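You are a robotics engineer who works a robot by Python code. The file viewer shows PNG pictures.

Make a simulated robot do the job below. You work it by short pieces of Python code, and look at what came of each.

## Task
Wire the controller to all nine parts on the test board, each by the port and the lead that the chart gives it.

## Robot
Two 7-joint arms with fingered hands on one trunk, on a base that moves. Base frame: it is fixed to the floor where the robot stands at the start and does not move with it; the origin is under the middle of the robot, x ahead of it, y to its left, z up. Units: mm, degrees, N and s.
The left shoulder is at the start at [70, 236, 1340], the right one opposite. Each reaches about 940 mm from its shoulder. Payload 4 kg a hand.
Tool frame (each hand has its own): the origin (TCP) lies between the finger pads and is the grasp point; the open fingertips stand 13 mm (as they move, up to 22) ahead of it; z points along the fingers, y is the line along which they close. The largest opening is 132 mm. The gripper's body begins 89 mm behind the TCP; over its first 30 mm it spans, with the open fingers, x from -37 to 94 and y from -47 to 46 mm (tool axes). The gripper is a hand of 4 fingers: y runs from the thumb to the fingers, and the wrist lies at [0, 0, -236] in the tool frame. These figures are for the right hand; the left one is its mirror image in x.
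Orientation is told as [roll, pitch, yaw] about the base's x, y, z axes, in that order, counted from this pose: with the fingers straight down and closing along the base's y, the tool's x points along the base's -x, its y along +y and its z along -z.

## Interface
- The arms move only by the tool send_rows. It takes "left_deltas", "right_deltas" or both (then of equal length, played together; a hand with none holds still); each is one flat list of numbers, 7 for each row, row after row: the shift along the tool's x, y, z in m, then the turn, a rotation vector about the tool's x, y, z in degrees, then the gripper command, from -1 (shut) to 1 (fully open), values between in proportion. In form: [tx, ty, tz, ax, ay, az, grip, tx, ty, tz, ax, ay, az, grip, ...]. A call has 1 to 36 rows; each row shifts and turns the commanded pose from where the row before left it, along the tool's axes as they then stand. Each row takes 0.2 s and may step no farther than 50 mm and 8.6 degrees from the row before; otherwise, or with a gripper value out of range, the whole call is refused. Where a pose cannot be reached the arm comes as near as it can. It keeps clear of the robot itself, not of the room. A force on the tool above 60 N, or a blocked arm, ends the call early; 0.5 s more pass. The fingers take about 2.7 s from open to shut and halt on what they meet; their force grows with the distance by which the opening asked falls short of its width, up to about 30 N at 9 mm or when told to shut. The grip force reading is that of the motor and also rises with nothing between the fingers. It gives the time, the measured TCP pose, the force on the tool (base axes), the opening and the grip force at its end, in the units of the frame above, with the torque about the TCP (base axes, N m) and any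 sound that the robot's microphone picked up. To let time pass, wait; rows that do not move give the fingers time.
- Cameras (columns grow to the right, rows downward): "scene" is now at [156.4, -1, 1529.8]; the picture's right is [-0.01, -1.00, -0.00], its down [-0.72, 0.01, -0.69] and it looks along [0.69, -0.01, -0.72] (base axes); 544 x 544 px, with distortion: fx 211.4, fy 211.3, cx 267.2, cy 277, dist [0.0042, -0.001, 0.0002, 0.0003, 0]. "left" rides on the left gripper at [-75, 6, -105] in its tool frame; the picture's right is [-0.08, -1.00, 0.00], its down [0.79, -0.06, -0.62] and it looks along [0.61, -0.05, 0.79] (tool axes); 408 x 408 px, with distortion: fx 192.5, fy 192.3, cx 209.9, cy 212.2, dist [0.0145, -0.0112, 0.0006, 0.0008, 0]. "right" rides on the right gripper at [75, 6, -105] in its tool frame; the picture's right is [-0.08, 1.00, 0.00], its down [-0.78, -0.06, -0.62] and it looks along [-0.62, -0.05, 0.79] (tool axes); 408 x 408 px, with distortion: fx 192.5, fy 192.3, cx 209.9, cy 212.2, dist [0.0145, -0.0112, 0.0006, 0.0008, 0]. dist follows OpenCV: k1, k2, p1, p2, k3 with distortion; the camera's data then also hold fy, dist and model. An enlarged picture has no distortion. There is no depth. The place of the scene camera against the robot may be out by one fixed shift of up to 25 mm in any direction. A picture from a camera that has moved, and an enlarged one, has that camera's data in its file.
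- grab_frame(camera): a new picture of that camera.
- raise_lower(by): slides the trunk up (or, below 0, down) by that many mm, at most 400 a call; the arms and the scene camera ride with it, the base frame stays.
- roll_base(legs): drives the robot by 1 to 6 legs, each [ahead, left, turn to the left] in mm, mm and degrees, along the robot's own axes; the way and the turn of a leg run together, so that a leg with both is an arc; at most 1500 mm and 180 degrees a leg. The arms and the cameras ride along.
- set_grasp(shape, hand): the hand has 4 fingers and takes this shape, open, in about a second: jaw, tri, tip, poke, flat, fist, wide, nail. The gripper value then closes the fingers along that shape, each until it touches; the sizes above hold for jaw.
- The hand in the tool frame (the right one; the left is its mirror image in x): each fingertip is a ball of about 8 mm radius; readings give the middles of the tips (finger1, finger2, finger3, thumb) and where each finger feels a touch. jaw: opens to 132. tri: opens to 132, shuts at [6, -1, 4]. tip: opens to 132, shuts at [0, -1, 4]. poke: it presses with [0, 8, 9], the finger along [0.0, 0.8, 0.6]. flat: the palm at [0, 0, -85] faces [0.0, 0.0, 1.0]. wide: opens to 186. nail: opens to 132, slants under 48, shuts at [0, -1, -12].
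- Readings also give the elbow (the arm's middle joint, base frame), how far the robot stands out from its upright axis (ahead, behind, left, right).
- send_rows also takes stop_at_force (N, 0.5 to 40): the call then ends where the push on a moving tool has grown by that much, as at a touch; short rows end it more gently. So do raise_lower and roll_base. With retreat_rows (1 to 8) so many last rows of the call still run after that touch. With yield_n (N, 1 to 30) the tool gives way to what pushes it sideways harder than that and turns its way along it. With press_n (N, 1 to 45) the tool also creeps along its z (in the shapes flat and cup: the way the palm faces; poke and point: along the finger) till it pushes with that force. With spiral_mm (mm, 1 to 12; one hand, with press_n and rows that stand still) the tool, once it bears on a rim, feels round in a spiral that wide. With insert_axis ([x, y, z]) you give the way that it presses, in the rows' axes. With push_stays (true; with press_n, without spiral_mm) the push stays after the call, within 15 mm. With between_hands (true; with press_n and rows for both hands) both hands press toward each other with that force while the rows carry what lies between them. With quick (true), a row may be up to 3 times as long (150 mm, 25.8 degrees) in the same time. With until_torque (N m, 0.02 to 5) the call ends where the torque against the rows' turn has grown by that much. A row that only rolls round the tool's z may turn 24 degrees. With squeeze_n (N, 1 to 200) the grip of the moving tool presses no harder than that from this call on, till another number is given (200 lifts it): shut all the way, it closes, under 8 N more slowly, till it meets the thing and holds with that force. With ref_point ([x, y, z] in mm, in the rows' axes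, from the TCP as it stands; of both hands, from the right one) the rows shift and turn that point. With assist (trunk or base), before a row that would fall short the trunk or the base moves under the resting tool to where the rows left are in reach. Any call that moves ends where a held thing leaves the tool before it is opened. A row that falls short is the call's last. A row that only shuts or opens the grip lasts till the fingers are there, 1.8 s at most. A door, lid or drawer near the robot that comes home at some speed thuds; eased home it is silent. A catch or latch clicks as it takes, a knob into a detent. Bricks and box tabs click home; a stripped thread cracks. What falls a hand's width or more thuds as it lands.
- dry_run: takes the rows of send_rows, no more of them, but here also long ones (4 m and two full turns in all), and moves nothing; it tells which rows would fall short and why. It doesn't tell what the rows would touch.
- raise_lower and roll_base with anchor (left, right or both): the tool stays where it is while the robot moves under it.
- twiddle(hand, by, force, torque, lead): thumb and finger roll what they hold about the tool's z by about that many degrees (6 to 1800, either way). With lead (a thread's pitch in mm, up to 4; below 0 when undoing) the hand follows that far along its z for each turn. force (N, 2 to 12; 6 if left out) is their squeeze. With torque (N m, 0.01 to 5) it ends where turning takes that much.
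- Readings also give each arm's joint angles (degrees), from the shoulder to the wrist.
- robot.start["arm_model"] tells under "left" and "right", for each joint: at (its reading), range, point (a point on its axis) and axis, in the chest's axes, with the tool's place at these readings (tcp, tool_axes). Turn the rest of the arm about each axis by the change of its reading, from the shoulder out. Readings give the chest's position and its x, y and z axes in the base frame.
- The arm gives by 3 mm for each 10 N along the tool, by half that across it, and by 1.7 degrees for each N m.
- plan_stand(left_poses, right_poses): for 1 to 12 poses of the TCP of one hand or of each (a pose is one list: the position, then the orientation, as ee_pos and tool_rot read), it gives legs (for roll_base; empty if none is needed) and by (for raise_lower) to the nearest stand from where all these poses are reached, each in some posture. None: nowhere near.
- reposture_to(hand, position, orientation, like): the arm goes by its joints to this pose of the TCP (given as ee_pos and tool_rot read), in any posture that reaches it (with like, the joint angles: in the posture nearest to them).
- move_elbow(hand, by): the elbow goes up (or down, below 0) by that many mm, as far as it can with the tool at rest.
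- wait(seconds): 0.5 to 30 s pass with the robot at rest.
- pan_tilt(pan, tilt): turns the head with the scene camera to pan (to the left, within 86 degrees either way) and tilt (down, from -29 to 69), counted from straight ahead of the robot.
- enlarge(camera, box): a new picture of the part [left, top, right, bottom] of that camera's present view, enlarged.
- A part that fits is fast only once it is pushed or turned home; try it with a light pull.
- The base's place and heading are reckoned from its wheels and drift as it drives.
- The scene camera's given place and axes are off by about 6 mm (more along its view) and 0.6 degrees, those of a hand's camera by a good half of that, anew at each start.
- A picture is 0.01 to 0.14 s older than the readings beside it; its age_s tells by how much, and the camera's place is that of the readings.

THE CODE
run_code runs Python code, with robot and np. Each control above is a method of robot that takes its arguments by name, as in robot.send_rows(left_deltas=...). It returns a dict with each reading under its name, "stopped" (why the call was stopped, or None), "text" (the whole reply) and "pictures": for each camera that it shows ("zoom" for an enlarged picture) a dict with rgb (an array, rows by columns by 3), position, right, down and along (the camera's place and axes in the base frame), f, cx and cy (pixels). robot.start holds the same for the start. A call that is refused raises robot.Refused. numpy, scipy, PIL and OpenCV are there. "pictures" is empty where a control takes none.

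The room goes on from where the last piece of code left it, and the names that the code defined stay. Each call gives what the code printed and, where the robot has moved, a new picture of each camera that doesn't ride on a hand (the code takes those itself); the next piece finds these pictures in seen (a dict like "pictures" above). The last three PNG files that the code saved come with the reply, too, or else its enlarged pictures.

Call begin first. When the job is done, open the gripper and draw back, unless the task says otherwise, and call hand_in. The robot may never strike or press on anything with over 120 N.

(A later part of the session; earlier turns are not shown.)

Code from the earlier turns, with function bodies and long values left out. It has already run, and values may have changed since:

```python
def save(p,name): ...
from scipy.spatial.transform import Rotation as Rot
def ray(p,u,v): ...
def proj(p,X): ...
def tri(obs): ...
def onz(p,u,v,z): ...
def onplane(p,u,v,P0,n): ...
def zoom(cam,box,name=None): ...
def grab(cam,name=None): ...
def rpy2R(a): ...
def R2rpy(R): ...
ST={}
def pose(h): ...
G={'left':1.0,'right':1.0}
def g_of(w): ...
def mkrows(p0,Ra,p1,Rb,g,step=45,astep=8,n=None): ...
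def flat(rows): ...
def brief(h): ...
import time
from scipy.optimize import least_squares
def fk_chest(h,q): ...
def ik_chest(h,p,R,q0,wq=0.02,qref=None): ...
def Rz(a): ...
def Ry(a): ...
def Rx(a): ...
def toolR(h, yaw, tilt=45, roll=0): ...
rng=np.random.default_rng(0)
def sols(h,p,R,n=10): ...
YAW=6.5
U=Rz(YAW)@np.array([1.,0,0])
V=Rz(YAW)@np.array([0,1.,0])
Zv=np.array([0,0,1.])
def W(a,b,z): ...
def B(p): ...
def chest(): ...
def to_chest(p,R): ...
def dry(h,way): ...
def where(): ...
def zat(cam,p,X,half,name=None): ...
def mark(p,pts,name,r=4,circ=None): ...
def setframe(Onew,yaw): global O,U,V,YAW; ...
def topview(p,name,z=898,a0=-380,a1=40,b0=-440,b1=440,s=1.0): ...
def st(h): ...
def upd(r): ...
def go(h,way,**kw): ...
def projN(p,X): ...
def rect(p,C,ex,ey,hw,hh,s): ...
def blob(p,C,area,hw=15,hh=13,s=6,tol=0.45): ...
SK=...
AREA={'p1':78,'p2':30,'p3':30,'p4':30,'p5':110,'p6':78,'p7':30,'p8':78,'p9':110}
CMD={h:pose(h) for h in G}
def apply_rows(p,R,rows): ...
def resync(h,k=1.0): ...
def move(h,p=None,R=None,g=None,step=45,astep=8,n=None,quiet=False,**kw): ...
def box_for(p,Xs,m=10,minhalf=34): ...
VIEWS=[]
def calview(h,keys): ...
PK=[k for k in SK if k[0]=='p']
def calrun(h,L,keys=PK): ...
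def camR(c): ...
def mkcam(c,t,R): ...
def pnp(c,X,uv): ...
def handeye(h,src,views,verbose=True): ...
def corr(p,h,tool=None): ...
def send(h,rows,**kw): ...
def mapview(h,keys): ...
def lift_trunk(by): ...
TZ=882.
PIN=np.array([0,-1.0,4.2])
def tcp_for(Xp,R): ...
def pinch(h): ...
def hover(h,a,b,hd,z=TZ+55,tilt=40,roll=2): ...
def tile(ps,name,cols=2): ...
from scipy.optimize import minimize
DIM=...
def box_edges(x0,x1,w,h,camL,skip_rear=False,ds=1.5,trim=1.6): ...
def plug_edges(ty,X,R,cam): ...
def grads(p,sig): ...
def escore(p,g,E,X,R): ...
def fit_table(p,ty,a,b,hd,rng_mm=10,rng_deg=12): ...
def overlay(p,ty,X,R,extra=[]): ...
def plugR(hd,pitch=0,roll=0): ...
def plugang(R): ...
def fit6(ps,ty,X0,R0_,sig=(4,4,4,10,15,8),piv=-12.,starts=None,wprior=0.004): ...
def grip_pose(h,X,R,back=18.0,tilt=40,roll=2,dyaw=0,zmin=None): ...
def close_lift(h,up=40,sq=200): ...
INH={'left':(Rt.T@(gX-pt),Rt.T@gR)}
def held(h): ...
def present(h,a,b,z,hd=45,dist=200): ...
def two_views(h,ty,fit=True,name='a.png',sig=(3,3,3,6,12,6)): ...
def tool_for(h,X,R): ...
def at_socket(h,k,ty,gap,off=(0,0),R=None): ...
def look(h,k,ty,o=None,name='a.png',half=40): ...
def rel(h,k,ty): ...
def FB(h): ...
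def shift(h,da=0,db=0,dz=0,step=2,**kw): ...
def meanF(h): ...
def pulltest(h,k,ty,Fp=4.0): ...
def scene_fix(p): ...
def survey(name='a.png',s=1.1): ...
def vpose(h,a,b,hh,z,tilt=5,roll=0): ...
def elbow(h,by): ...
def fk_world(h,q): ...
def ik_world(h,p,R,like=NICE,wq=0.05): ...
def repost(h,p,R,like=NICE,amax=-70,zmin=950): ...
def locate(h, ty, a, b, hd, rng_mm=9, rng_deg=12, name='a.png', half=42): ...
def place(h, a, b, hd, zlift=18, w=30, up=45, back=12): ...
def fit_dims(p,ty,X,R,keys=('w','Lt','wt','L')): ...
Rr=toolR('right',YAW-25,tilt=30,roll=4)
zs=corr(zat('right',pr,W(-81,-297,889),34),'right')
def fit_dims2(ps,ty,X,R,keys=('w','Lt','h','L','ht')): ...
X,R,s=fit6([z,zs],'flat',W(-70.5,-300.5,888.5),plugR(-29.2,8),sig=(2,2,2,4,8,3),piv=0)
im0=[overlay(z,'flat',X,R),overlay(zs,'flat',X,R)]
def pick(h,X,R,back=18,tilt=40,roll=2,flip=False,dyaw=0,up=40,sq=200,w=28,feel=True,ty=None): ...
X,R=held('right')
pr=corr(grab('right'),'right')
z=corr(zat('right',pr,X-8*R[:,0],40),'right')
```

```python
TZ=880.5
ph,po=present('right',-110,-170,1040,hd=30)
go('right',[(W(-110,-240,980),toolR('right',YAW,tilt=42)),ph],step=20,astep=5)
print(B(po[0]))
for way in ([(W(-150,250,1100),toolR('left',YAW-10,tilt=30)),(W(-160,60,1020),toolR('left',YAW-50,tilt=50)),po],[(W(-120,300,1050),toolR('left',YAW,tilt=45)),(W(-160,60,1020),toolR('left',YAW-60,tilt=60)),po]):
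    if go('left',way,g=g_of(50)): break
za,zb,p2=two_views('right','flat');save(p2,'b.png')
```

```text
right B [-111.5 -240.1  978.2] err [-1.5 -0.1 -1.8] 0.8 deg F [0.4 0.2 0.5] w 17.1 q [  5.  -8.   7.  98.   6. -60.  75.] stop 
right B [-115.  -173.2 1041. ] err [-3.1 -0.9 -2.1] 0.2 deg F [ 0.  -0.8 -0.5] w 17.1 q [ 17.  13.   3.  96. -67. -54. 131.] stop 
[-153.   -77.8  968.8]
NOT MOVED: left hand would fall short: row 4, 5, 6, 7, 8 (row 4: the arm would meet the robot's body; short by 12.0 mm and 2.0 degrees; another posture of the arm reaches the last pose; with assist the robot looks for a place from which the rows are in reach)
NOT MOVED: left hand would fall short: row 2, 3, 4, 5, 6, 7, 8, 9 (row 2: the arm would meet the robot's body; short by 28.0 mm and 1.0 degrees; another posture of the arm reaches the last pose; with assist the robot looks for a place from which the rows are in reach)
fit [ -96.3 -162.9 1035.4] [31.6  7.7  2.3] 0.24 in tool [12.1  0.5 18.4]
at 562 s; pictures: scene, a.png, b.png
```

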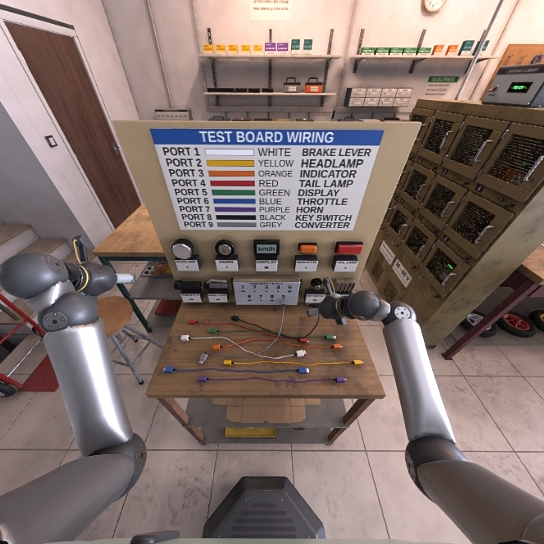

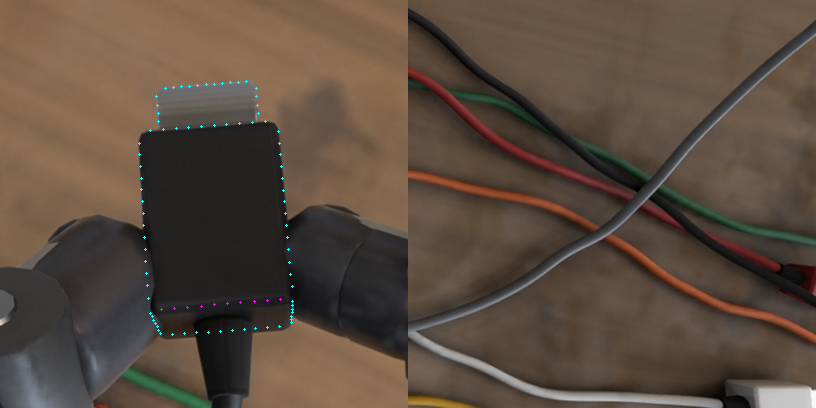

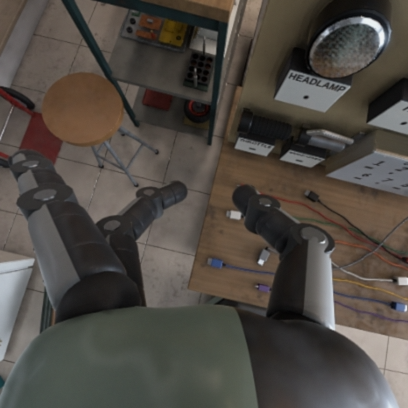

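```python
print(B(ST['left_elbow']),ST['left_joint angles']);elbow('left',60)
way=[(W(-150,250,1080),toolR('left',YAW-20,tilt=50)),(W(-170,60,1020),toolR('left',YAW-55,tilt=65)),po]
if not go('left',way,g=g_of(50)):
    elbow('left',-60)
    if repost('left',W(-180,150,1050),toolR('left',YAW-45,tilt=60),like=[15,25,-25,100,-20,-30,120]): go('left',way[1:],g=g_of(50))
if np.linalg.norm(pose('left')[0]-po[0])<10:
    za,zb,p2=two_views('right','flat');save(p2,'b.png')
```

```text
[-557.1  272.6 1132.9] [17.6, 3.3, 17.6, 129.1, 18.1, -102.7, 65.3]
elbow [-567.   436.2 1192.9] [  19.   35.  -11.  126.   77. -110.   47.] None
NOT MOVED: left hand would fall short: row 2, 3, 4, 5, 6, 7, 8 (row 2: the arm would meet the robot's body; short by 13.0 mm and 2.0 degrees; another posture of the arm reaches the last pose; with assist the robot looks for a place from which the rows are in reach)
elbow [-567.3  314.4 1134.3] [  16.   11.   10.  129.   35. -104.   59.] None
q [  7.  42. -21. 107. -37. -14. 133.] e 0.0 amax -51 zmin 1044 b 138..519
NOT MOVED
at 565 s; pictures: scene
```

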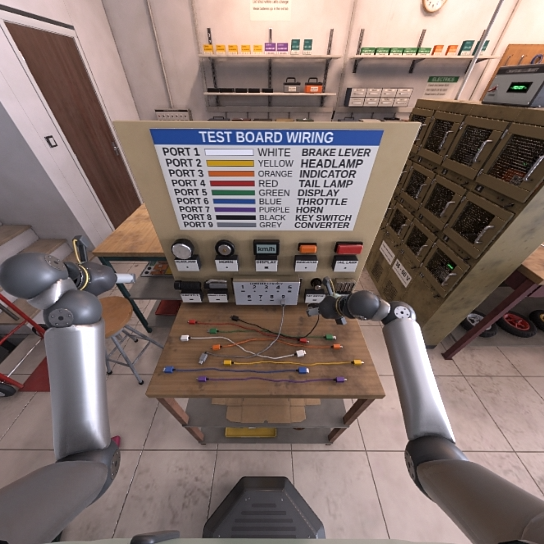

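```python
def ht(h,R):
    z=R[:,2];xx=R[:,0]*(1 if h=='right' else -1);f=z+xx
    return np.degrees(np.arctan2(f[1],f[0]))-YAW, np.degrees(np.arctan2(xx[2],-z[2]))
def travel(h,p,R,pre=[],post=[],arange=(-250,-120),zrange=(1000,1170),tries=60,jb=40,**kw):
    t=dry(h,pre+[(p,R)]+post)
    if t.startswith('every'): return go(h,pre+[(p,R)]+post,**kw)
    ps,Rs=pre[-1] if pre else CMD[h];b0,b1=B(ps)[1],B(p)[1];h0,t0=ht(h,Rs);h1,t1=ht(h,R)
    for i in range(tries):
        vias=[]
        for u in np.sort(rng.random(1 if i<tries//2 else 2)):
            v=np.clip(u+rng.normal()*0.5,-0.3,1.3)
            vias.append((W(rng.uniform(*arange),b0+u*(b1-b0)+rng.uniform(-jb,jb),rng.uniform(*zrange)),toolR(h,YAW+h0+v*(h1-h0)+rng.normal()*12,tilt=np.clip(t0+v*(t1-t0)+rng.normal()*12,5,80))))
        if dry(h,pre+vias+[(p,R)]+post).startswith('every'):
            print('via',[(B(a).round(0).tolist(),np.round(ht(h,b)).tolist()) for a,b in vias],'try',i)
            return go(h,pre+vias+[(p,R)]+post,**kw)
    print('NO PATH:',t.split('\n')[0]);return False
t0=time.time()
ok=travel('left',W(-180,40,1020),toolR('left',YAW-55,tilt=70),post=[po],g=g_of(50));print(time.time()-t0)
if ok: za,zb,p2=two_views('right','flat');save(p2,'b.png')
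```

```text
via [([-195.0, 397.0, 1090.0], [38.0, 44.0])] try 5
left B [-195.5  400.8 1090.6] err [-0.7  3.6  0.3] 0.3 deg F [0.4 0.4 0.7] w 48.3 q [  9.  42. -30. 118.  45. -87. 120.] stop 
left B [-178.4   39.4 1021.3] err [ 1.6 -0.6  1.3] 0.2 deg F [-0.3  0.3  0.4] w 48.1 q [  4.  12.  -6.  92. -53. -14. 103.] stop 
left B [-153.5  -78.2  968.7] err [-0.6 -0.4 -0.1] 0.1 deg F [-0.2 -0.2 -0.9] w 48.1 q [ 15.   2. -14.  63. -47.   3.  84.] stop 
12.853318691253662
fit [ -95.4 -162.1 1036.3] [32.   7.1  2.3] 0.41 in tool [12.2 -0.7 17.6]
at 570 s; pictures: scene, a.png, b.png
```

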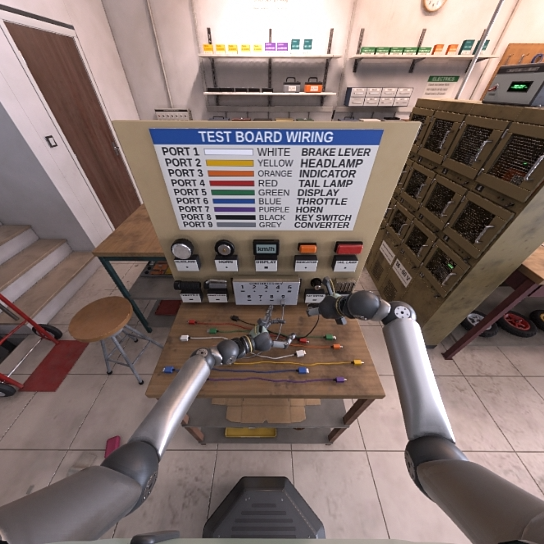

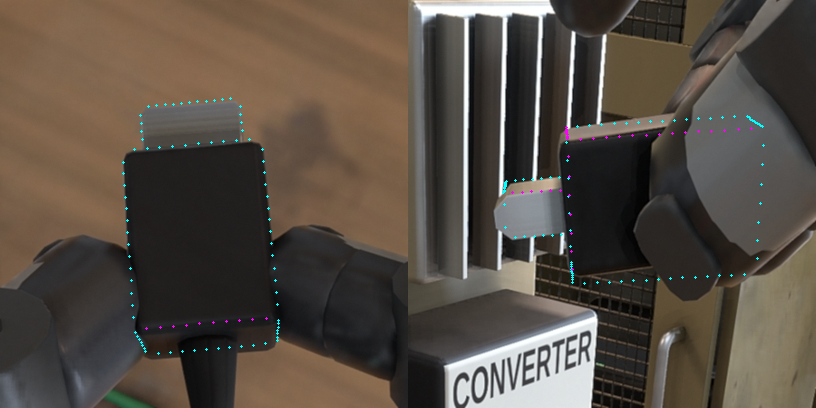

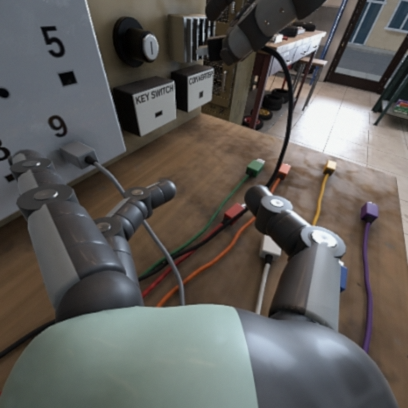

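```python
go('left',[(W(-185,60,1030),toolR('left',YAW-55,tilt=65))],quiet=True)
def idle_lead(h,R=None):
    # how far the front idle fingertip stands ahead of the plug's front face, along the plug's axis
    X,Rp=INH[h];return max((np.array(ST[h+'_fingertips'][i])-X)@Rp[:,0]+8 for i in(0,2))
def align(h,k,ty,gap=6,name='a.png'):
    X,R=held(h);S=W(*SK[k]);p1=corr(grab(h),h);za=corr(zat(h,p1,(X+S)/2-3*U,40),h)
    X2,R2,s=fit6([za],ty,X,R,sig=(1,1.5,0.25,2,1.5,0.7),piv=-18,starts=[np.zeros(6)],wprior=0.01)
    b=blob(za,S,AREA[k],hw=12,hh=10,tol=.5)
    tip=B(X2+DIM[ty]['Lt']*R2[:,0])-SK[k]
    print('refit shift',B(X2)-B(X),'ang',plugang(R2),'score %.2f'%s,'tip',tip,'socket',None if b is None else np.array(b[1][1:]))
    tile([p1,overlay(za,ty,X2,R2,[S])],name)
    if b is None: return None
    pt,Rt=pose(h);INH[h]=(Rt.T@(X2-pt),Rt.T@R2)
    return np.array([-gap-tip[0],-b[1][1]-tip[1],-0.6*b[1][2]-tip[2]])
print('idle lead',idle_lead('right'))
p,R=at_socket('right','key','flat',45)
go('right',[(p+[0,0,30],R),at_socket('right','key','flat',7)],step=15,astep=5)
d=align('right','key','flat');print(d)
```

```text
idle lead 1.8807837919623607
right B [ -63.9 -212.7  976.9] err [-0.3 -0.2  1.1] 0.1 deg F [-0.2 -0.9 -0.6] w 16.7 q [ 13.  17. -23.  89.   5. -51. 114.] stop 
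right B [ -26.1 -213.1  943.6] err [-0.6 -0.5 -2.2] 0.2 deg F [-0.3 -0.2  0.4] w 16.7 q [ 19.  14. -23.  76.   4. -44. 114.] stop 
refit shift [ 0.3  0.  -0.1] ang [-0.   0.6  0. ] score 0.37 tip [-7.3 -0.5 -2.5] socket [-0.7  0.3 15.3  5.7 85.9]
[1.3 1.2 2.3]
at 575 s; pictures: scene, a.png
```

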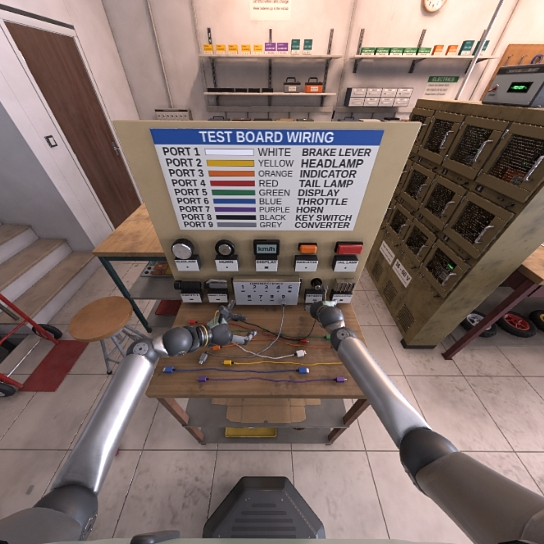

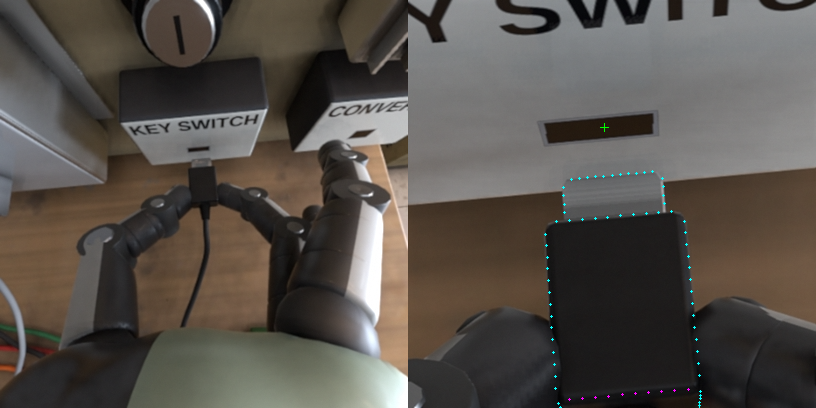

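```python
def start_in(h,k,ty,depth=4.0,Fmax=7):
    r0=rel(h,k,ty)[0]
    for i in range(14):
        rr=rel(h,k,ty);F=FB(h)
        if rr[0]>=depth or F[0]<-Fmax: break
        r=shift(h,float(np.clip(1-rr[0],1.3,3)),step=1);print('  ',rel(h,k,ty),FB(h))
        if r['stopped']: break
    return rel(h,k,ty),FB(h)
shift('right',*(d*[1,1,0.9]));print(rel('right','key','flat'))
d=align('right','key','flat',gap=5,name='b.png');print(d)
shift('right',*(d*0.6))
start_in('right','key','flat',depth=3.5)
za,zb=look('right','key','flat')
```

```text
[-5.2  1.1  1.3]
refit shift [1.8 0.2 0.4] ang [-0.  -0.5  0. ] score 0.32 tip [-3.5  1.4  1.9] socket [-0.7 -0.9 15.3  5.8 84.2]
[-1.5 -0.7 -1.3]
   [-2.7  1.3  0.9] [ 1.  -0.4 -0.5]
   [-0.  -0.4  1.5] [0.4 0.4 0.3]
   [0.8 1.4 0.4] [-0.2  0.1  0.5]
   [2.4 1.5 1.8] [-1.4 -0.7  0.6]
   [3.2 0.6 1.3] [-2.9 -0.1 -0.3]
   [3.7 0.6 1.2] [-3.7 -0.2 -0.4]
socket seen None | plug tip rel [3.7 0.6 1.2] [-0.1 -0.7 -0. ]
at 581 s; pictures: scene, b.png, a.png
```

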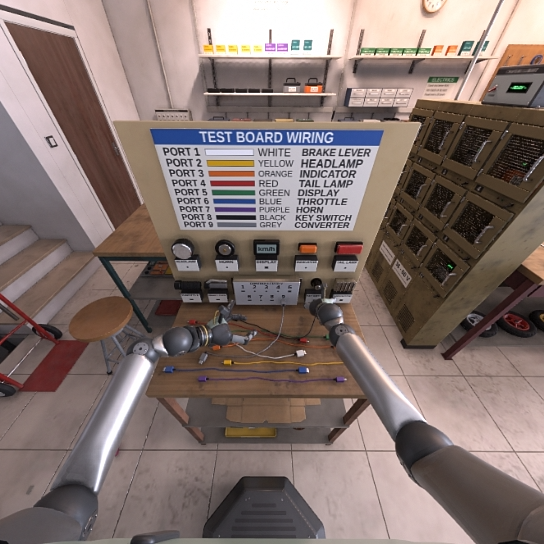

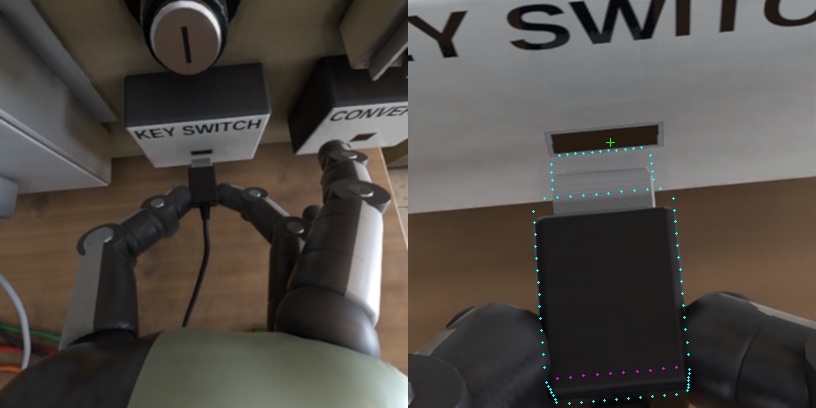

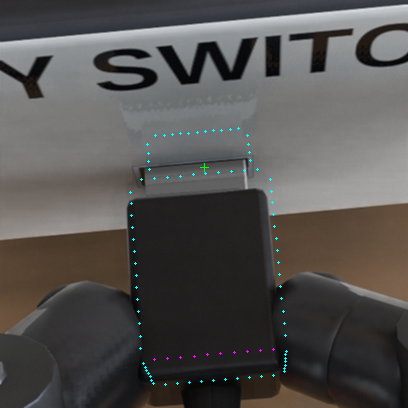

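```python
INH['right']=(INH['right'][0]-2.1*INH['right'][1][:,0],INH['right'][1])
def pivot(h,dp,dy):
    s=1 if h=='left' else -1
    X,Rp=held(h);p,R=CMD[h];P=p+R@PIN
    dR=Rz(s*dy)@Rot.from_rotvec(-V*np.radians(dp)).as_matrix()
    move(h,P-dR@R@PIN,dR@R,astep=1.5,quiet=True)
    pt,Rt=pose(h);Pn=pinch(h);INH[h]=(PIN+(dR@R).T@(R@(INH[h][0]-PIN)),(dR@R).T@R@INH[h][1])
    print('pivoted',FB(h),'idle lead %.1f'%idle_lead(h))
def push_home(h,k,ty,Fmax=27):
    snap=False
    for i in range(26):
        r=shift(h,1.3,step=0.65);F=FB(h);t=ST.get(h+'_touch') or [None]*4
        print('  ',rel(h,k,ty),F,'IDLE TOUCH' if (t[0] or t[2]) else '')
        if 'heard' in r['text']: snap=True
        if snap and F[0]<-13: break
        if r['stopped'] or F[0]<-Fmax: break
        if abs(F[2])>4 or abs(F[1])>4: shift(h,0,0.12*F[1] if abs(F[1])>4 else 0,0.12*F[2] if abs(F[2])>4 else 0)
    return snap
shift('right',1.2);print(rel('right','key','flat'),FB('right'))
pivot('right',9,1.5)
za,zb=look('right','key','flat',name='b.png')
sn=push_home('right','key','flat');print(sn)
za,zb=look('right','key','flat')
```

```text
[1.9 0.5 1.4] [-4.7  0.4  0.1]
pivoted [-2.9  0.9 -2.6] idle lead -3.1
socket seen [ 3.1 -2.7 -1.4 17.8  5.2 50.5] | plug tip rel [3.4 1.5 0.1] [-0.1 -0.4 -0.3]
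   [ 3.6  1.7 -0.6] [-6.9  0.2 -2. ] 
   [ 3.3  1.1 -1.5] [-7.2  0.7 -0.8] 
   [ 5.5  1.4 -2.3] [-10.2   1.4  -1.5] 
   [ 5.7  1.4 -2.6] [-10.7   0.7  -1.2] 
   [ 5.4  0.4 -2.1] [-12.7   1.7  -1.4] 
SOUND: heard: snap
   [ 7.7  0.3 -1.1] [-8.3  0.5 -0.5] 
   [ 8.2  0.2 -0.7] [-11.5   0.7  -0.3] 
   [ 9.4  0.3 -0.8] [-13.4   0.2   0.2] 
True
socket seen None | plug tip rel [ 9.4  0.3 -0.8] [ 0.  -0.4 -0.3]
at 589 s; pictures: scene, b.png, a.png
```

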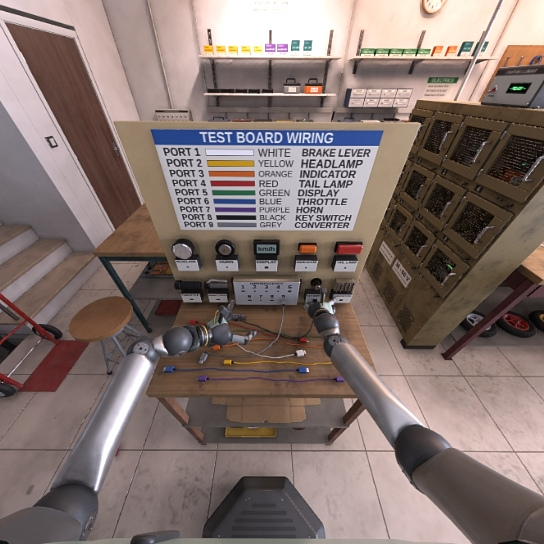

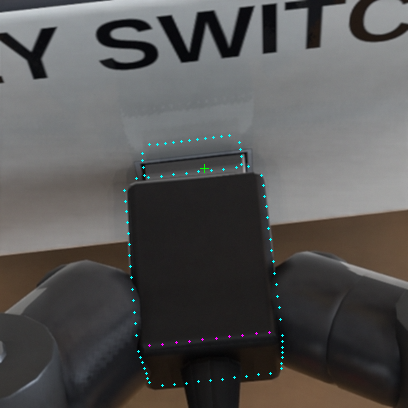

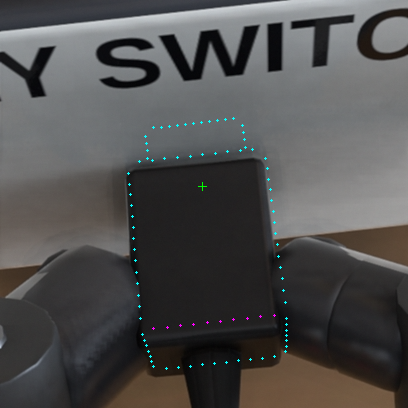

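```python
def release(h,k,ty,w=None,name='a.png'):
    pulltest(h,k,ty)
    send(h,[[0,0,0,0,0,0,g_of(w or DIM[ty]['w']+8)]]);upd(robot.wait(seconds=0.5));resync(h,0.5)
    r=shift(h,-22,0,20,step=6,stop_at_force=6)
    if not r['stopped']: r=shift(h,-22,0,25,step=10)
    p=corr(grab(h),h);a,b,z=SK[k];zz=corr(zat(h,p,W(a-12,b,z),45),h)
    tile([p,overlay(zz,ty,W(a,b,z),plugR(0))],name);print('F',FB(h))
release('right','key','flat')
travel('right',W(-170,-380,1080),toolR('right',YAW,tilt=45),quiet=True)
travel('left',W(-170,380,1080),toolR('left',YAW-20,tilt=50),quiet=True)
def survey(name='b.png',s=1.1):
    p=grab('scene');uv=projN(scene_fix(p),np.array([W(a,b,TZ) for a in(-360,40) for b in(-420,420)]))
    Zs=scene_fix(zoom('scene',box_for(scene_fix(p),[W(a,b,TZ) for a in(-360,40) for b in(-410,410)],m=0)));topview(Zs,name,z=TZ+7,a0=-360,a1=40,b0=-420,b1=420,s=s);return Zs
Zs=survey()
```

```text
pull [ 4.1  1.3 -1.9] [ 8.8  1.1 -0.6]
eased [ 2.9  1.3 -0.5] [ 8.8  0.9 -0.7]
F [-0.6  0.5  0.7]
at 606 s; pictures: scene, a.png, b.png
```

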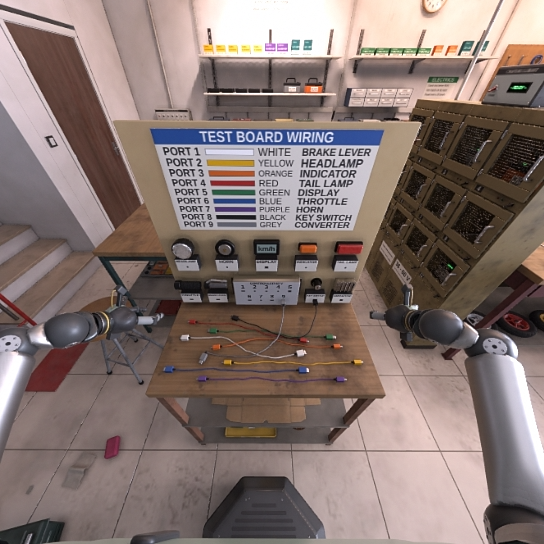

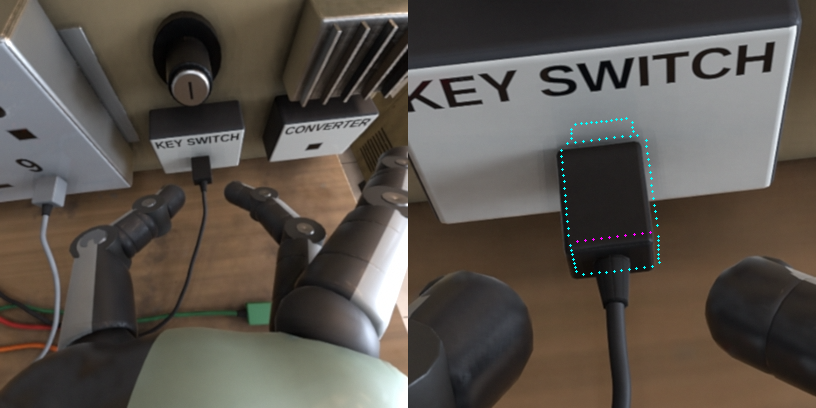

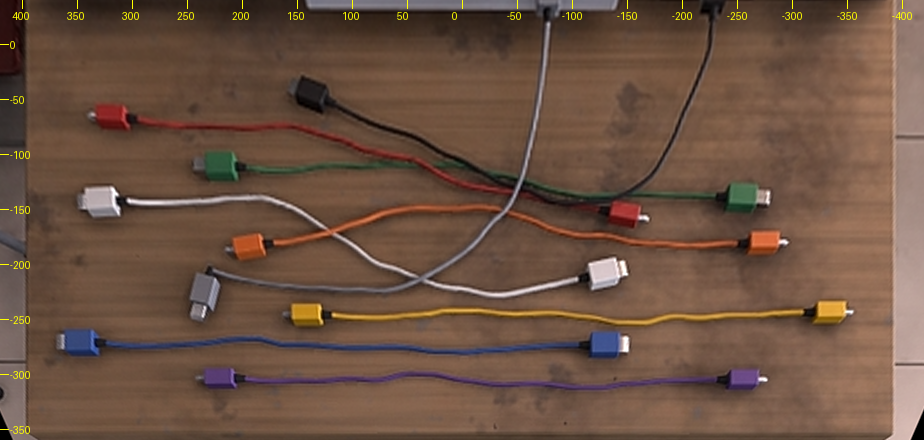

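```python
ok=travel('right',*vpose('right',-165,-200,-60,1000,tilt=15),post=[vpose('right',-157,-150,-98,940)],g=g_of(24),quiet=True)
if not ok:
    if repost('right',W(-190,-250,1080),toolR('right',YAW,tilt=35)):
        ok=go('right',[vpose('right',-165,-200,-60,1000,tilt=15),vpose('right',-157,-150,-98,940)],g=g_of(24))
if ok: X,R,z=locate('right','round',-154,-148,-100,half=55)
```

```text
located front [-157.5 -159.9 -101.3] score 0.64
at 611 s; pictures: scene, a.png
```

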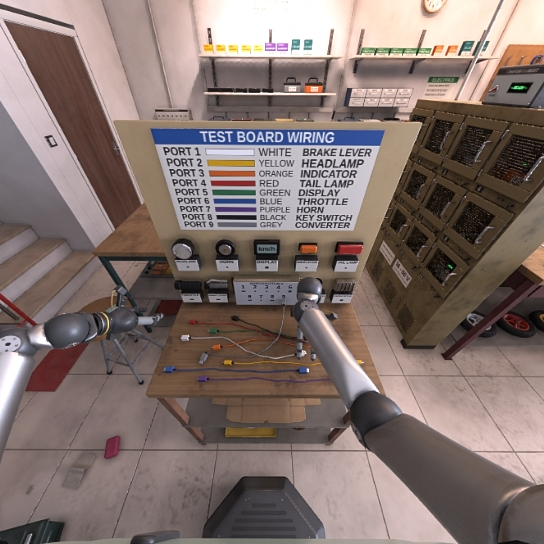

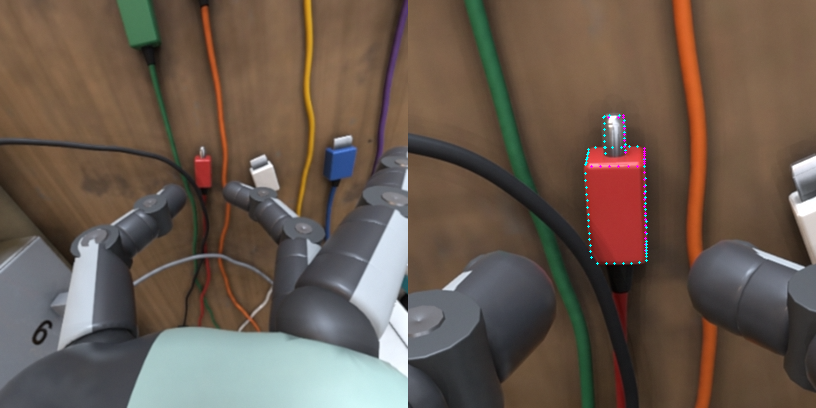

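```python
ok=pick('right',X,R,back=6.5,tilt=5,roll=1,up=20,sq=15,w=21)
pr=corr(grab('right'),'right');X,R=held('right');z=corr(zat('right',pr,X-8*R[:,0],55),'right');tile([pr,overlay(z,'round',X,R)],'a.png')
```

```text
right B [-156.  -152.9  900.1] err [1.9 0.3 8.6] 0.2 deg F [ 0.6  0.4 -0.9] w 21.2 q [ 33.  -6. -19.  55.  54. -92. 156.] stop stopped in row 6 (right hand): the force on the tool changed by as much as was asked; the 
pinch at [-155.2 -153.5  895.9] rel plug [-6.8  1.1  8.1] None
too high, not closed
at 614 s; pictures: scene, a.png
```

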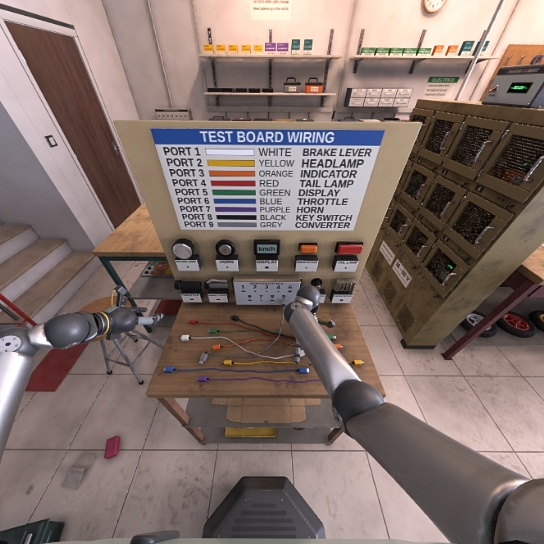

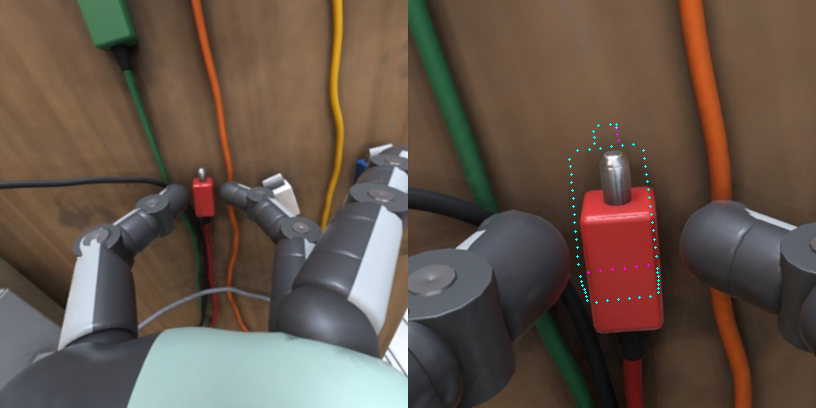

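```python
shift('right',0,0,50,step=12)
go('right',[vpose('right',-175,-230,-80,980,tilt=10)],quiet=True)
for hd,tl in[(62,40),(62,35),(55,40),(70,35)]:
    p,R=hover('left',-48,137,hd,z=892,tilt=tl)
    print(hd,tl,[q.round(0).tolist() for q in sols('left',*to_chest(p,R),n=6)])
    print(dry('left',[hover('left',-120,250,20,z=1000),hover('left',-80,150,hd,z=950,tilt=tl),(p,R)]).split('\n')[0][:220])
```

```text
62 40 []
left hand would fall short: row 7 (row 7: the arm would meet the robot's body; short by 26.0 mm and 0.0 degrees; the last pose is in reach with the trunk moved by -50.0 mm; with assist the robot looks for a place from wh
62 35 []
left hand would fall short: row 7 (row 7: joint 7 at its end (1 is at the shoulder); short by 19.0 mm and 0.0 degrees; the last pose is in reach with the trunk moved by -50.0 mm; with assist the robot looks for a place f
55 40 []
left hand would fall short: row 6 (row 6: joint 7 at its end (1 is at the shoulder); short by 6.0 mm and 0.0 degrees; the last pose is in reach with the trunk moved by -150.0 mm; with assist the robot looks for a place f
70 35 []
left hand would fall short: row 7 (row 7: joint 7 at its end (1 is at the shoulder); short by 41.0 mm and 0.0 degrees; the last pose is in reach with the trunk moved by -100.0 mm; with assist the robot looks for a place
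at 617 s; pictures: scene
```

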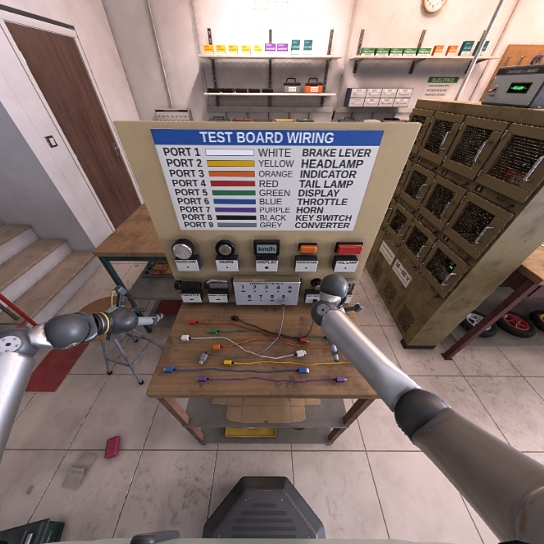

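```python
p,R=hover('left',-48,137,64,z=892,tilt=40)
pc,Rc=to_chest(p,R)
for dy,dz in[(0,0),(0,110),(0,200),(120,0),(120,110),(200,110)]:
    out=[]
    for like in([30,10,-30,70,50,-60,100],[70,0,-110,60,70,-60,150],[30,0,10,60,60,-70,70],[85,-6,-145,48,-83,7,-34]):
        q,e=ik_chest('left',pc+[0,dy,dz],Rc,np.array(like,float),wq=0.02,qref=like)
        if e<3: out.append(q.round(0).tolist())
    print(dy,dz,out)
```

```text
0 0 []
0 110 [[52.0, -10.0, -56.0, 33.0, 34.0, -89.0, 161.0], [53.0, -12.0, -55.0, 30.0, 38.0, -87.0, 157.0], [53.0, -14.0, -54.0, 27.0, 42.0, -85.0, 153.0]]
0 200 [[57.0, -4.0, -64.0, 48.0, 43.0, -105.0, 152.0], [59.0, -7.0, -65.0, 42.0, 55.0, -104.0, 141.0], [59.0, -8.0, -65.0, 40.0, 58.0, -103.0, 138.0]]
120 0 [[48.0, -4.0, -48.0, 20.0, 20.0, -68.0, 171.0], [48.0, -5.0, -48.0, 20.0, 21.0, -68.0, 171.0], [49.0, -6.0, -47.0, 18.0, 23.0, -66.0, 168.0]]
120 110 [[47.0, 4.0, -53.0, 47.0, 49.0, -88.0, 141.0], [47.0, 2.0, -51.0, 44.0, 55.0, -86.0, 135.0], [48.0, -7.0, -38.0, 34.0, 69.0, -72.0, 116.0], [82.0, -8.0, -146.0, 34.0, -69.0, 3.0, -64.0]]
200 110 [[44.0, 9.0, -45.0, 51.0, 53.0, -84.0, 131.0], [44.0, 8.0, -43.0, 50.0, 56.0, -82.0, 126.0], [46.0, -5.0, -20.0, 40.0, 72.0, -60.0, 100.0], [87.0, 2.0, -146.0, 45.0, -64.0, -1.0, -63.0]]
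at 617 s; pictures: none, as the robot has not moved
```

```python
# digit landmarks from the calibration views
LM={};LA={}
for i in range(1,10):
    k='p%d'%i;acc=[]
    for v in VIEWS:
        if 'pnp' not in v or len(v['obs'])<9: continue
        ks=list(v['obs']);t,Rc,_=pnp(v['cam'],np.array([W(*SK[q]) for q in ks]),np.array([v['obs'][q] for q in ks]))
        cam=mkcam(dict(v['cam'],rgb=v['rgb']),t,Rc);b=blob(cam,W(SK[k][0],SK[k][1],SK[k][2]+23.5),None,hw=14,hh=12.5)
        if b is not None and b[1][5]>50: acc.append([b[1][1],b[1][2],b[1][5]])
    m=np.median(acc,0);LM['d%d'%i]=[0,SK[k][1]-m[0],SK[k][2]+23.5-m[1]];LA['d%d'%i]=m[2]
print({k:np.round(v,1).tolist() for k,v in LM.items()})
def localize(h,init=None,apply=True):
    p=corr(grab(h),h);z=corr(zoom(h,box_for(p,[W(0,b,zz) for b in(-110,110) for zz in(945,1045)],m=12)),h)
    L={**{k:SK[k] for k in PK},**LM};A={**AREA,**LA};x=np.zeros(4)
    def Wx(x,P): return W(0,0,0)+x[0]*U+x[1]*V+Rz(x[3])@(P[0]*U+P[1]*V)+(P[2]+x[2])*Zv
    if init is not None: x=np.array(init,float)
    for it in range(3):
        ob={}
        for k in L:
            b=blob(z,Wx(x,L[k]),A[k],hw=20 if it==0 else 14,hh=16 if it==0 else 12.5,tol=.3)
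            if b is not None and (it==0 or b[1][0]<3): ob[k]=b[0]
        if len(ob)<5: print('too few',len(ob));save(z,'loc.png');return None
        s=least_squares(lambda y:np.concatenate([proj(z,Wx(y,L[k]))-ob[k] for k in ob]+[[y[2]*0.3]]),x,loss='soft_l1',f_scale=0.5);x=s.x
    print('localize n',len(ob),'shift',np.round(x,2).tolist(),'res %.2f'%np.abs(s.fun).max())
    if apply: setframe(Wx(x,[0,0,0]),YAW+x[3])
    return x
def drive(da,db,dth=0):
    c=where();d=Rz(-c[2])@np.array([da,db,0.])
    r=upd(robot.roll_base(legs=[[float(d[0]),float(d[1]),float(dth)]]))
    for h in G: resync(h)
    print('base',where(),r['stopped'])
go('right',[vpose('right',-190,-260,-40,1110,tilt=25)],quiet=True)
travel('left',W(-150,250,1130),toolR('left',YAW-10,tilt=60),quiet=True)
drive(0,-130);lift_trunk(-110)
travel('left',W(-130,80,1020),toolR('left',YAW-10,tilt=68),quiet=True)
localize('left');localize('left')
```

```text
{'d1': [0.0, 95.9, 1032.0], 'd2': [0.0, 47.9, 1032.4], 'd3': [0.0, -0.6, 1032.9], 'd4': [0.0, -48.6, 1032.7], 'd5': [0.0, -95.7, 1033.1], 'd6': [0.0, 72.4, 976.9], 'd7': [0.0, 23.8, 979.1], 'd8': [0.0, -23.7, 977.2], 'd9': [0.0, -71.9, 977.5]}
base [-756.2 -129.8   -0.1] None
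localize n 17 shift [2.34, -1.12, 0.76, -0.08] res 0.23
localize n 17 shift [0.08, 0.03, 0.73, 0.01] res 0.27
at 625 s; pictures: scene, 866_zoom.png, 868_zoom.png
```

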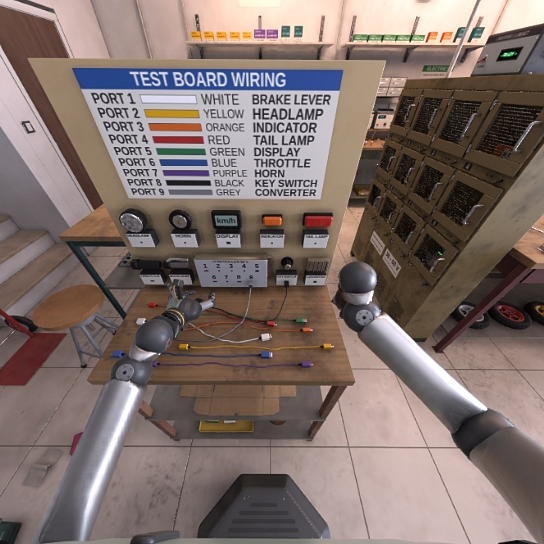

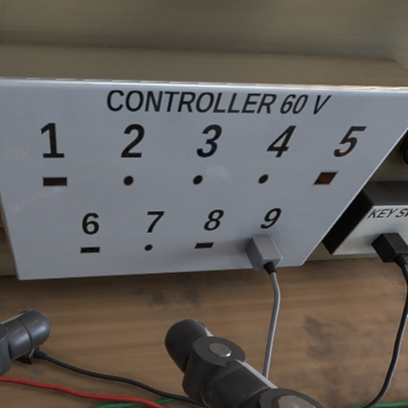

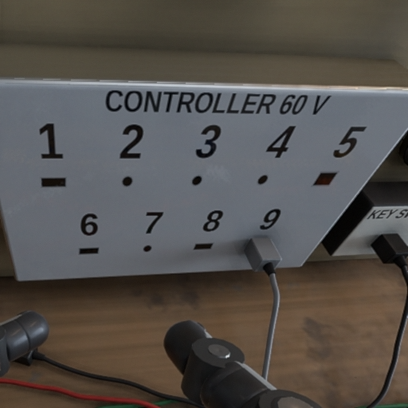

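```python
ok=go('left',[hover('left',-110,130,25,z=985),hover('left',-62,135,62,z=932)],g=g_of(28))
if ok:
    X,R,z=locate('left','flat',-46,142,70)
    p,Rt=grip_pose('left',X,R,back=18,tilt=42,roll=2,dyaw=-5,zmin=891);print(dry('left',[(p,Rt)]))
    for nm,v in[('thumb knuckle',[0,-61,-48]),('thumb knuckle2',[-13,-57,-40]),('body',[-40,-47,-89]),('cam',[-94,-20,-89])]: print(nm,B(p+Rt@np.array(v)))
```

```text
left B [-114.2  130.9  988.7] err [-1.4  1.3  0.4] 0.4 deg F [-1.4 -0.4  0.2] w 27.8 q [ 30.  27. -45. 103.  52. -92. 105.] stop 
left B [-63.6 132.7 936.4] err [ 0.4 -0.3  1.1] 0.2 deg F [ 0.1 -0.8  0.8] w 27.7 q [  49.   13.  -61.   62.   56. -100.  136.] stop 
located front [-43.  148.8  64.6] score 0.49
every row is in reach
left fingertips at the last pose, as now bent (base frame): [[819.0, 164.0, 920.0], [886.0, 121.0, 890.0], [803.0, 134.0, 889.0], [926.0, 98.0, 890.0]]
thumb knuckle [-15.5  71.4 927.7]
thumb knuckle2 [-11.3  86.3 930.6]
body [-24.7  79.4 985.4]
cam [ -26.6  127.  1022.4]
at 629 s; pictures: scene, a.png
```

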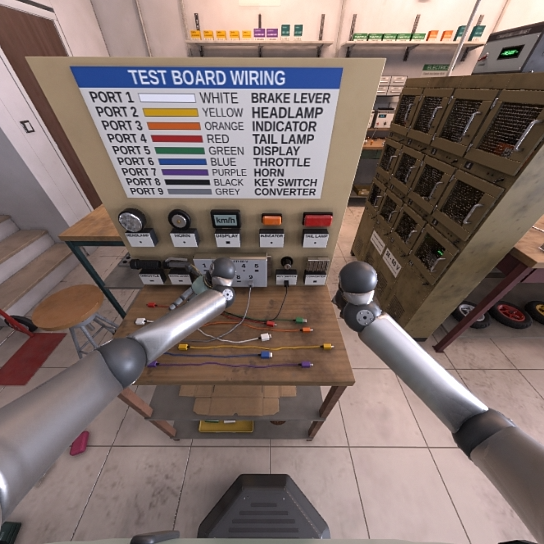

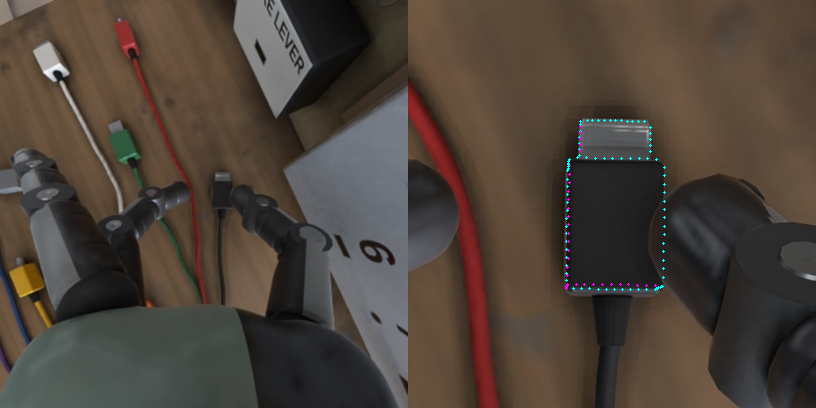

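```python
ok=pick('left',X,R,back=18,tilt=40,roll=2.5,dyaw=-2,up=30,w=27)
def showheld(h,ty,name='a.png'):
    X,R=held(h);p=corr(grab(h),h);z=corr(zat(h,p,X-8*R[:,0],40),h);tile([p,overlay(z,ty,X,R,[pinch(h)])],name);return z
z=showheld('left','flat')
```

```text
left B [-51.9 130.4 895.8] err [1.4 0.6 5.2] 0.1 deg F [-0.6  0.   1.2] w 27.4 q [ 46.   6. -54.  51.  52. -90. 137.] stop stopped in row 7 (left hand): the force on the tool changed by as much as was asked; the c
pinch at [-49.9 132.4 892.5] rel plug [-17.8  -0.8   4.7] [None, None, None, [5.8, -25.8, 14.3]]
[[-22.2, 78.0, 3.9], [0.0, 15.2, 4.6], [23.5, 87.5, -0.9], [0.3, -16.4, 2.9]] w 15.4 gf 13.1 [None, [-0.8, 9.1, 5.4], None, [0.2, -9.5, 2.9]] F [-0.3, -0.3, 0.1]
at 636 s; pictures: scene, a.png
```

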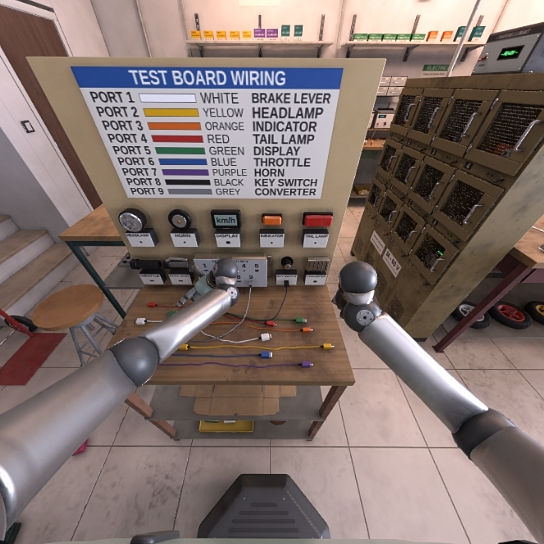

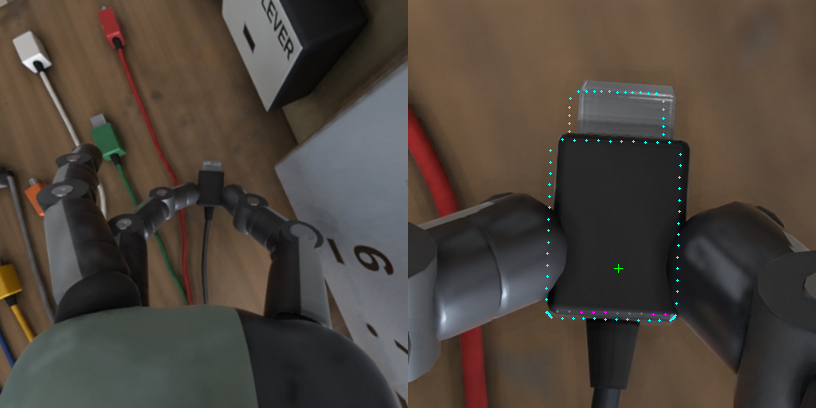

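```python
move('left',*hover('left',-72,172,62,z=935,roll=2.5),step=6,stop_at_force=4)
Zs=survey('a.png')
```

```text
left B [-75.2 168.8 938.5] err [-1.2 -1.2  0.2] 0.5 deg F [0.2 0.4 0. ] w 15.4 q [  47.   18.  -61.   67.   59. -101.  132.] stop
at 638 s; pictures: scene, a.png
```

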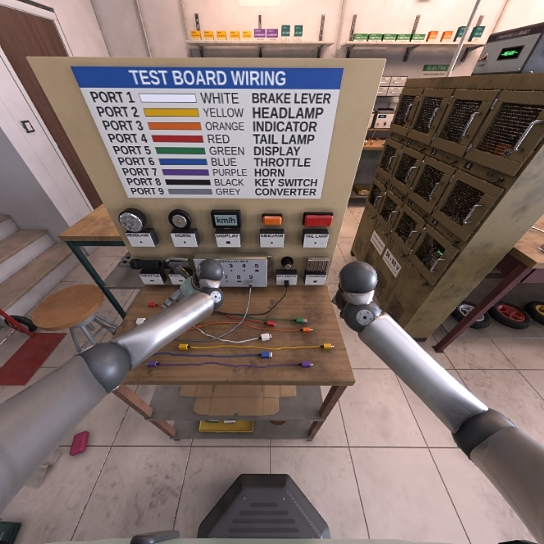

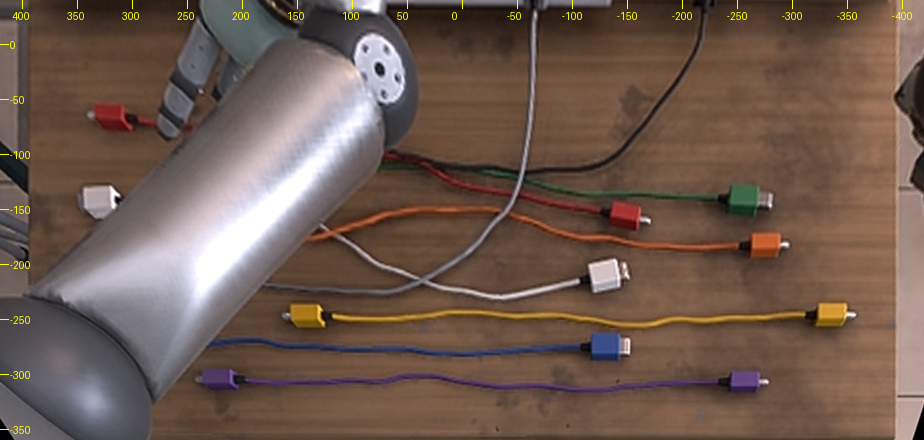

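```python
ok=travel('right',*vpose('right',-160,-155,-98,945,tilt=10),post=[vpose('right',-157,-150,-98,935,tilt=10)],g=g_of(22),quiet=True,zrange=(970,1050),arange=(-200,-120))
if ok:
    X,R,z=locate('right','round',-155,-148,-100,half=55)
    if pick('right',X,R,back=12,tilt=8,roll=1,up=22,sq=15,w=21):
        z=showheld('right','round','b.png')
```

```text
NO PATH: right hand would fall short: row 1, 2, 3, 4 (row 1: joint 6 at its end (1 is at the shoulder); short by 50.0 mm and 12.0 degrees; another posture of the arm reaches the last pose; with assist the robot looks for a place from which the rows are in reach)
at 638 s; pictures: scene
```

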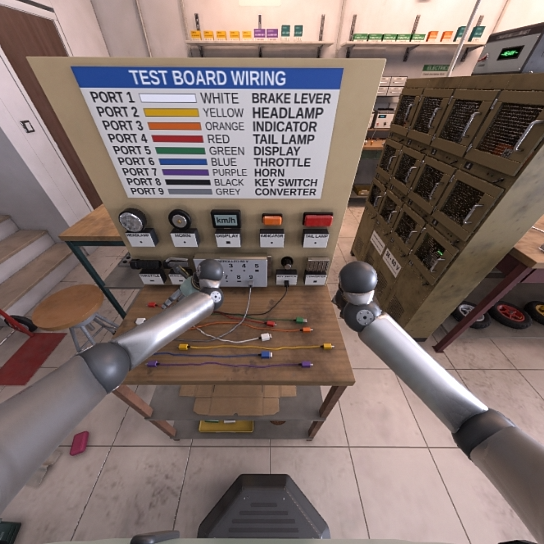

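```python
ok=travel('right',*vpose('right',-170,-170,80,960,tilt=22),post=[vpose('right',-157,-150,80,935,tilt=22)],g=g_of(22),quiet=True,zrange=(990,1080),arange=(-200,-140))
if ok:
    X,R,z=locate('right','round',-155,-148,-100,half=55)
    if pick('right',X,R,back=12,tilt=20,roll=1,up=22,sq=15,w=21,flip=True):
        z=showheld('right','round','b.png')
```

```text
via [([-166.0, -224.0, 1068.0], [5.0, 54.0]), ([-140.0, -209.0, 1036.0], [115.0, 24.0])] try 55
right B [-164.  -221.7 1063.3] err [-23.8 -12.8  26.9] 96.9 deg F [-0.2  0.7 -0.5] w 22.6 q [  5.  -8. -11. 125.   2. -81.  74.] stop 
right B [-163.7 -218.9 1062.5] err [  5.6 -47.2  98.6] 64.8 deg F [ 0.6 -0.1  0.6] w 22.8 q [  7.  -7. -17. 124.  23. -81.  58.] stop stopped in row 1 (right hand): the arm was blocked (arm near the robot's body); the comman
at 645 s; pictures: scene
```

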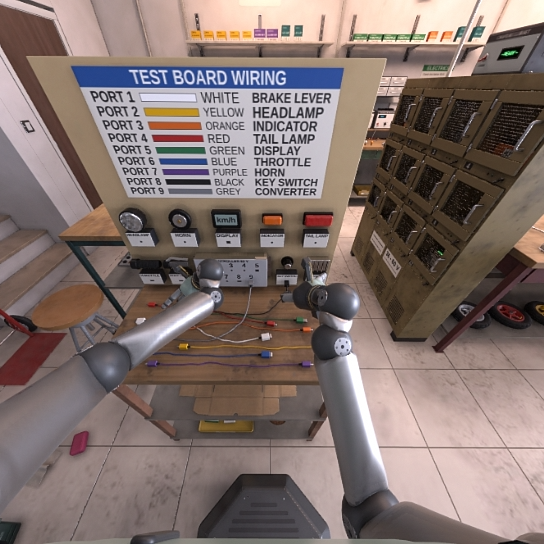

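```python
def go(h,way,**kw):
    t=dry(h,way)
    if not t.startswith('every'):
        print('NOT MOVED:',t.split('\n')[0][:260]); return False
    for p,R in way:
        r=move(h,p,R,**kw)
        if r['stopped'] or np.linalg.norm(pose(h)[0]-p)>8: return False
    return True
p,R=vpose('right',-170,-170,80,980,tilt=25)
for like in([60,45,-90,85,-55,10,125],[20,20,-10,100,0,-100,0],[30,45,-40,110,-60,-60,120],[40,60,-50,110,-70,-40,130]):
    q,e=ik_world('right',p,R,like);print(q.round(0),round(e,1),B(fk_world('right',q)[2][3]))
```

```text
[ 81.  31. -88.  86. -64.   3. 154.] 0.0 [-380.6 -512.6 1289.4]
[  26.  -20.    3.   93.   12. -113.    5.] 0.0 [-517.3 -242.9 1061.1]
[ 63.  26. -58.  81. -83. -13. 144.] 0.0 [-393.7 -489.4 1209.4]
[ 66.  27. -62.  82. -80. -10. 146.] 0.0 [-391.6 -495.  1220.3]
at 645 s; pictures: none, as the robot has not moved
```

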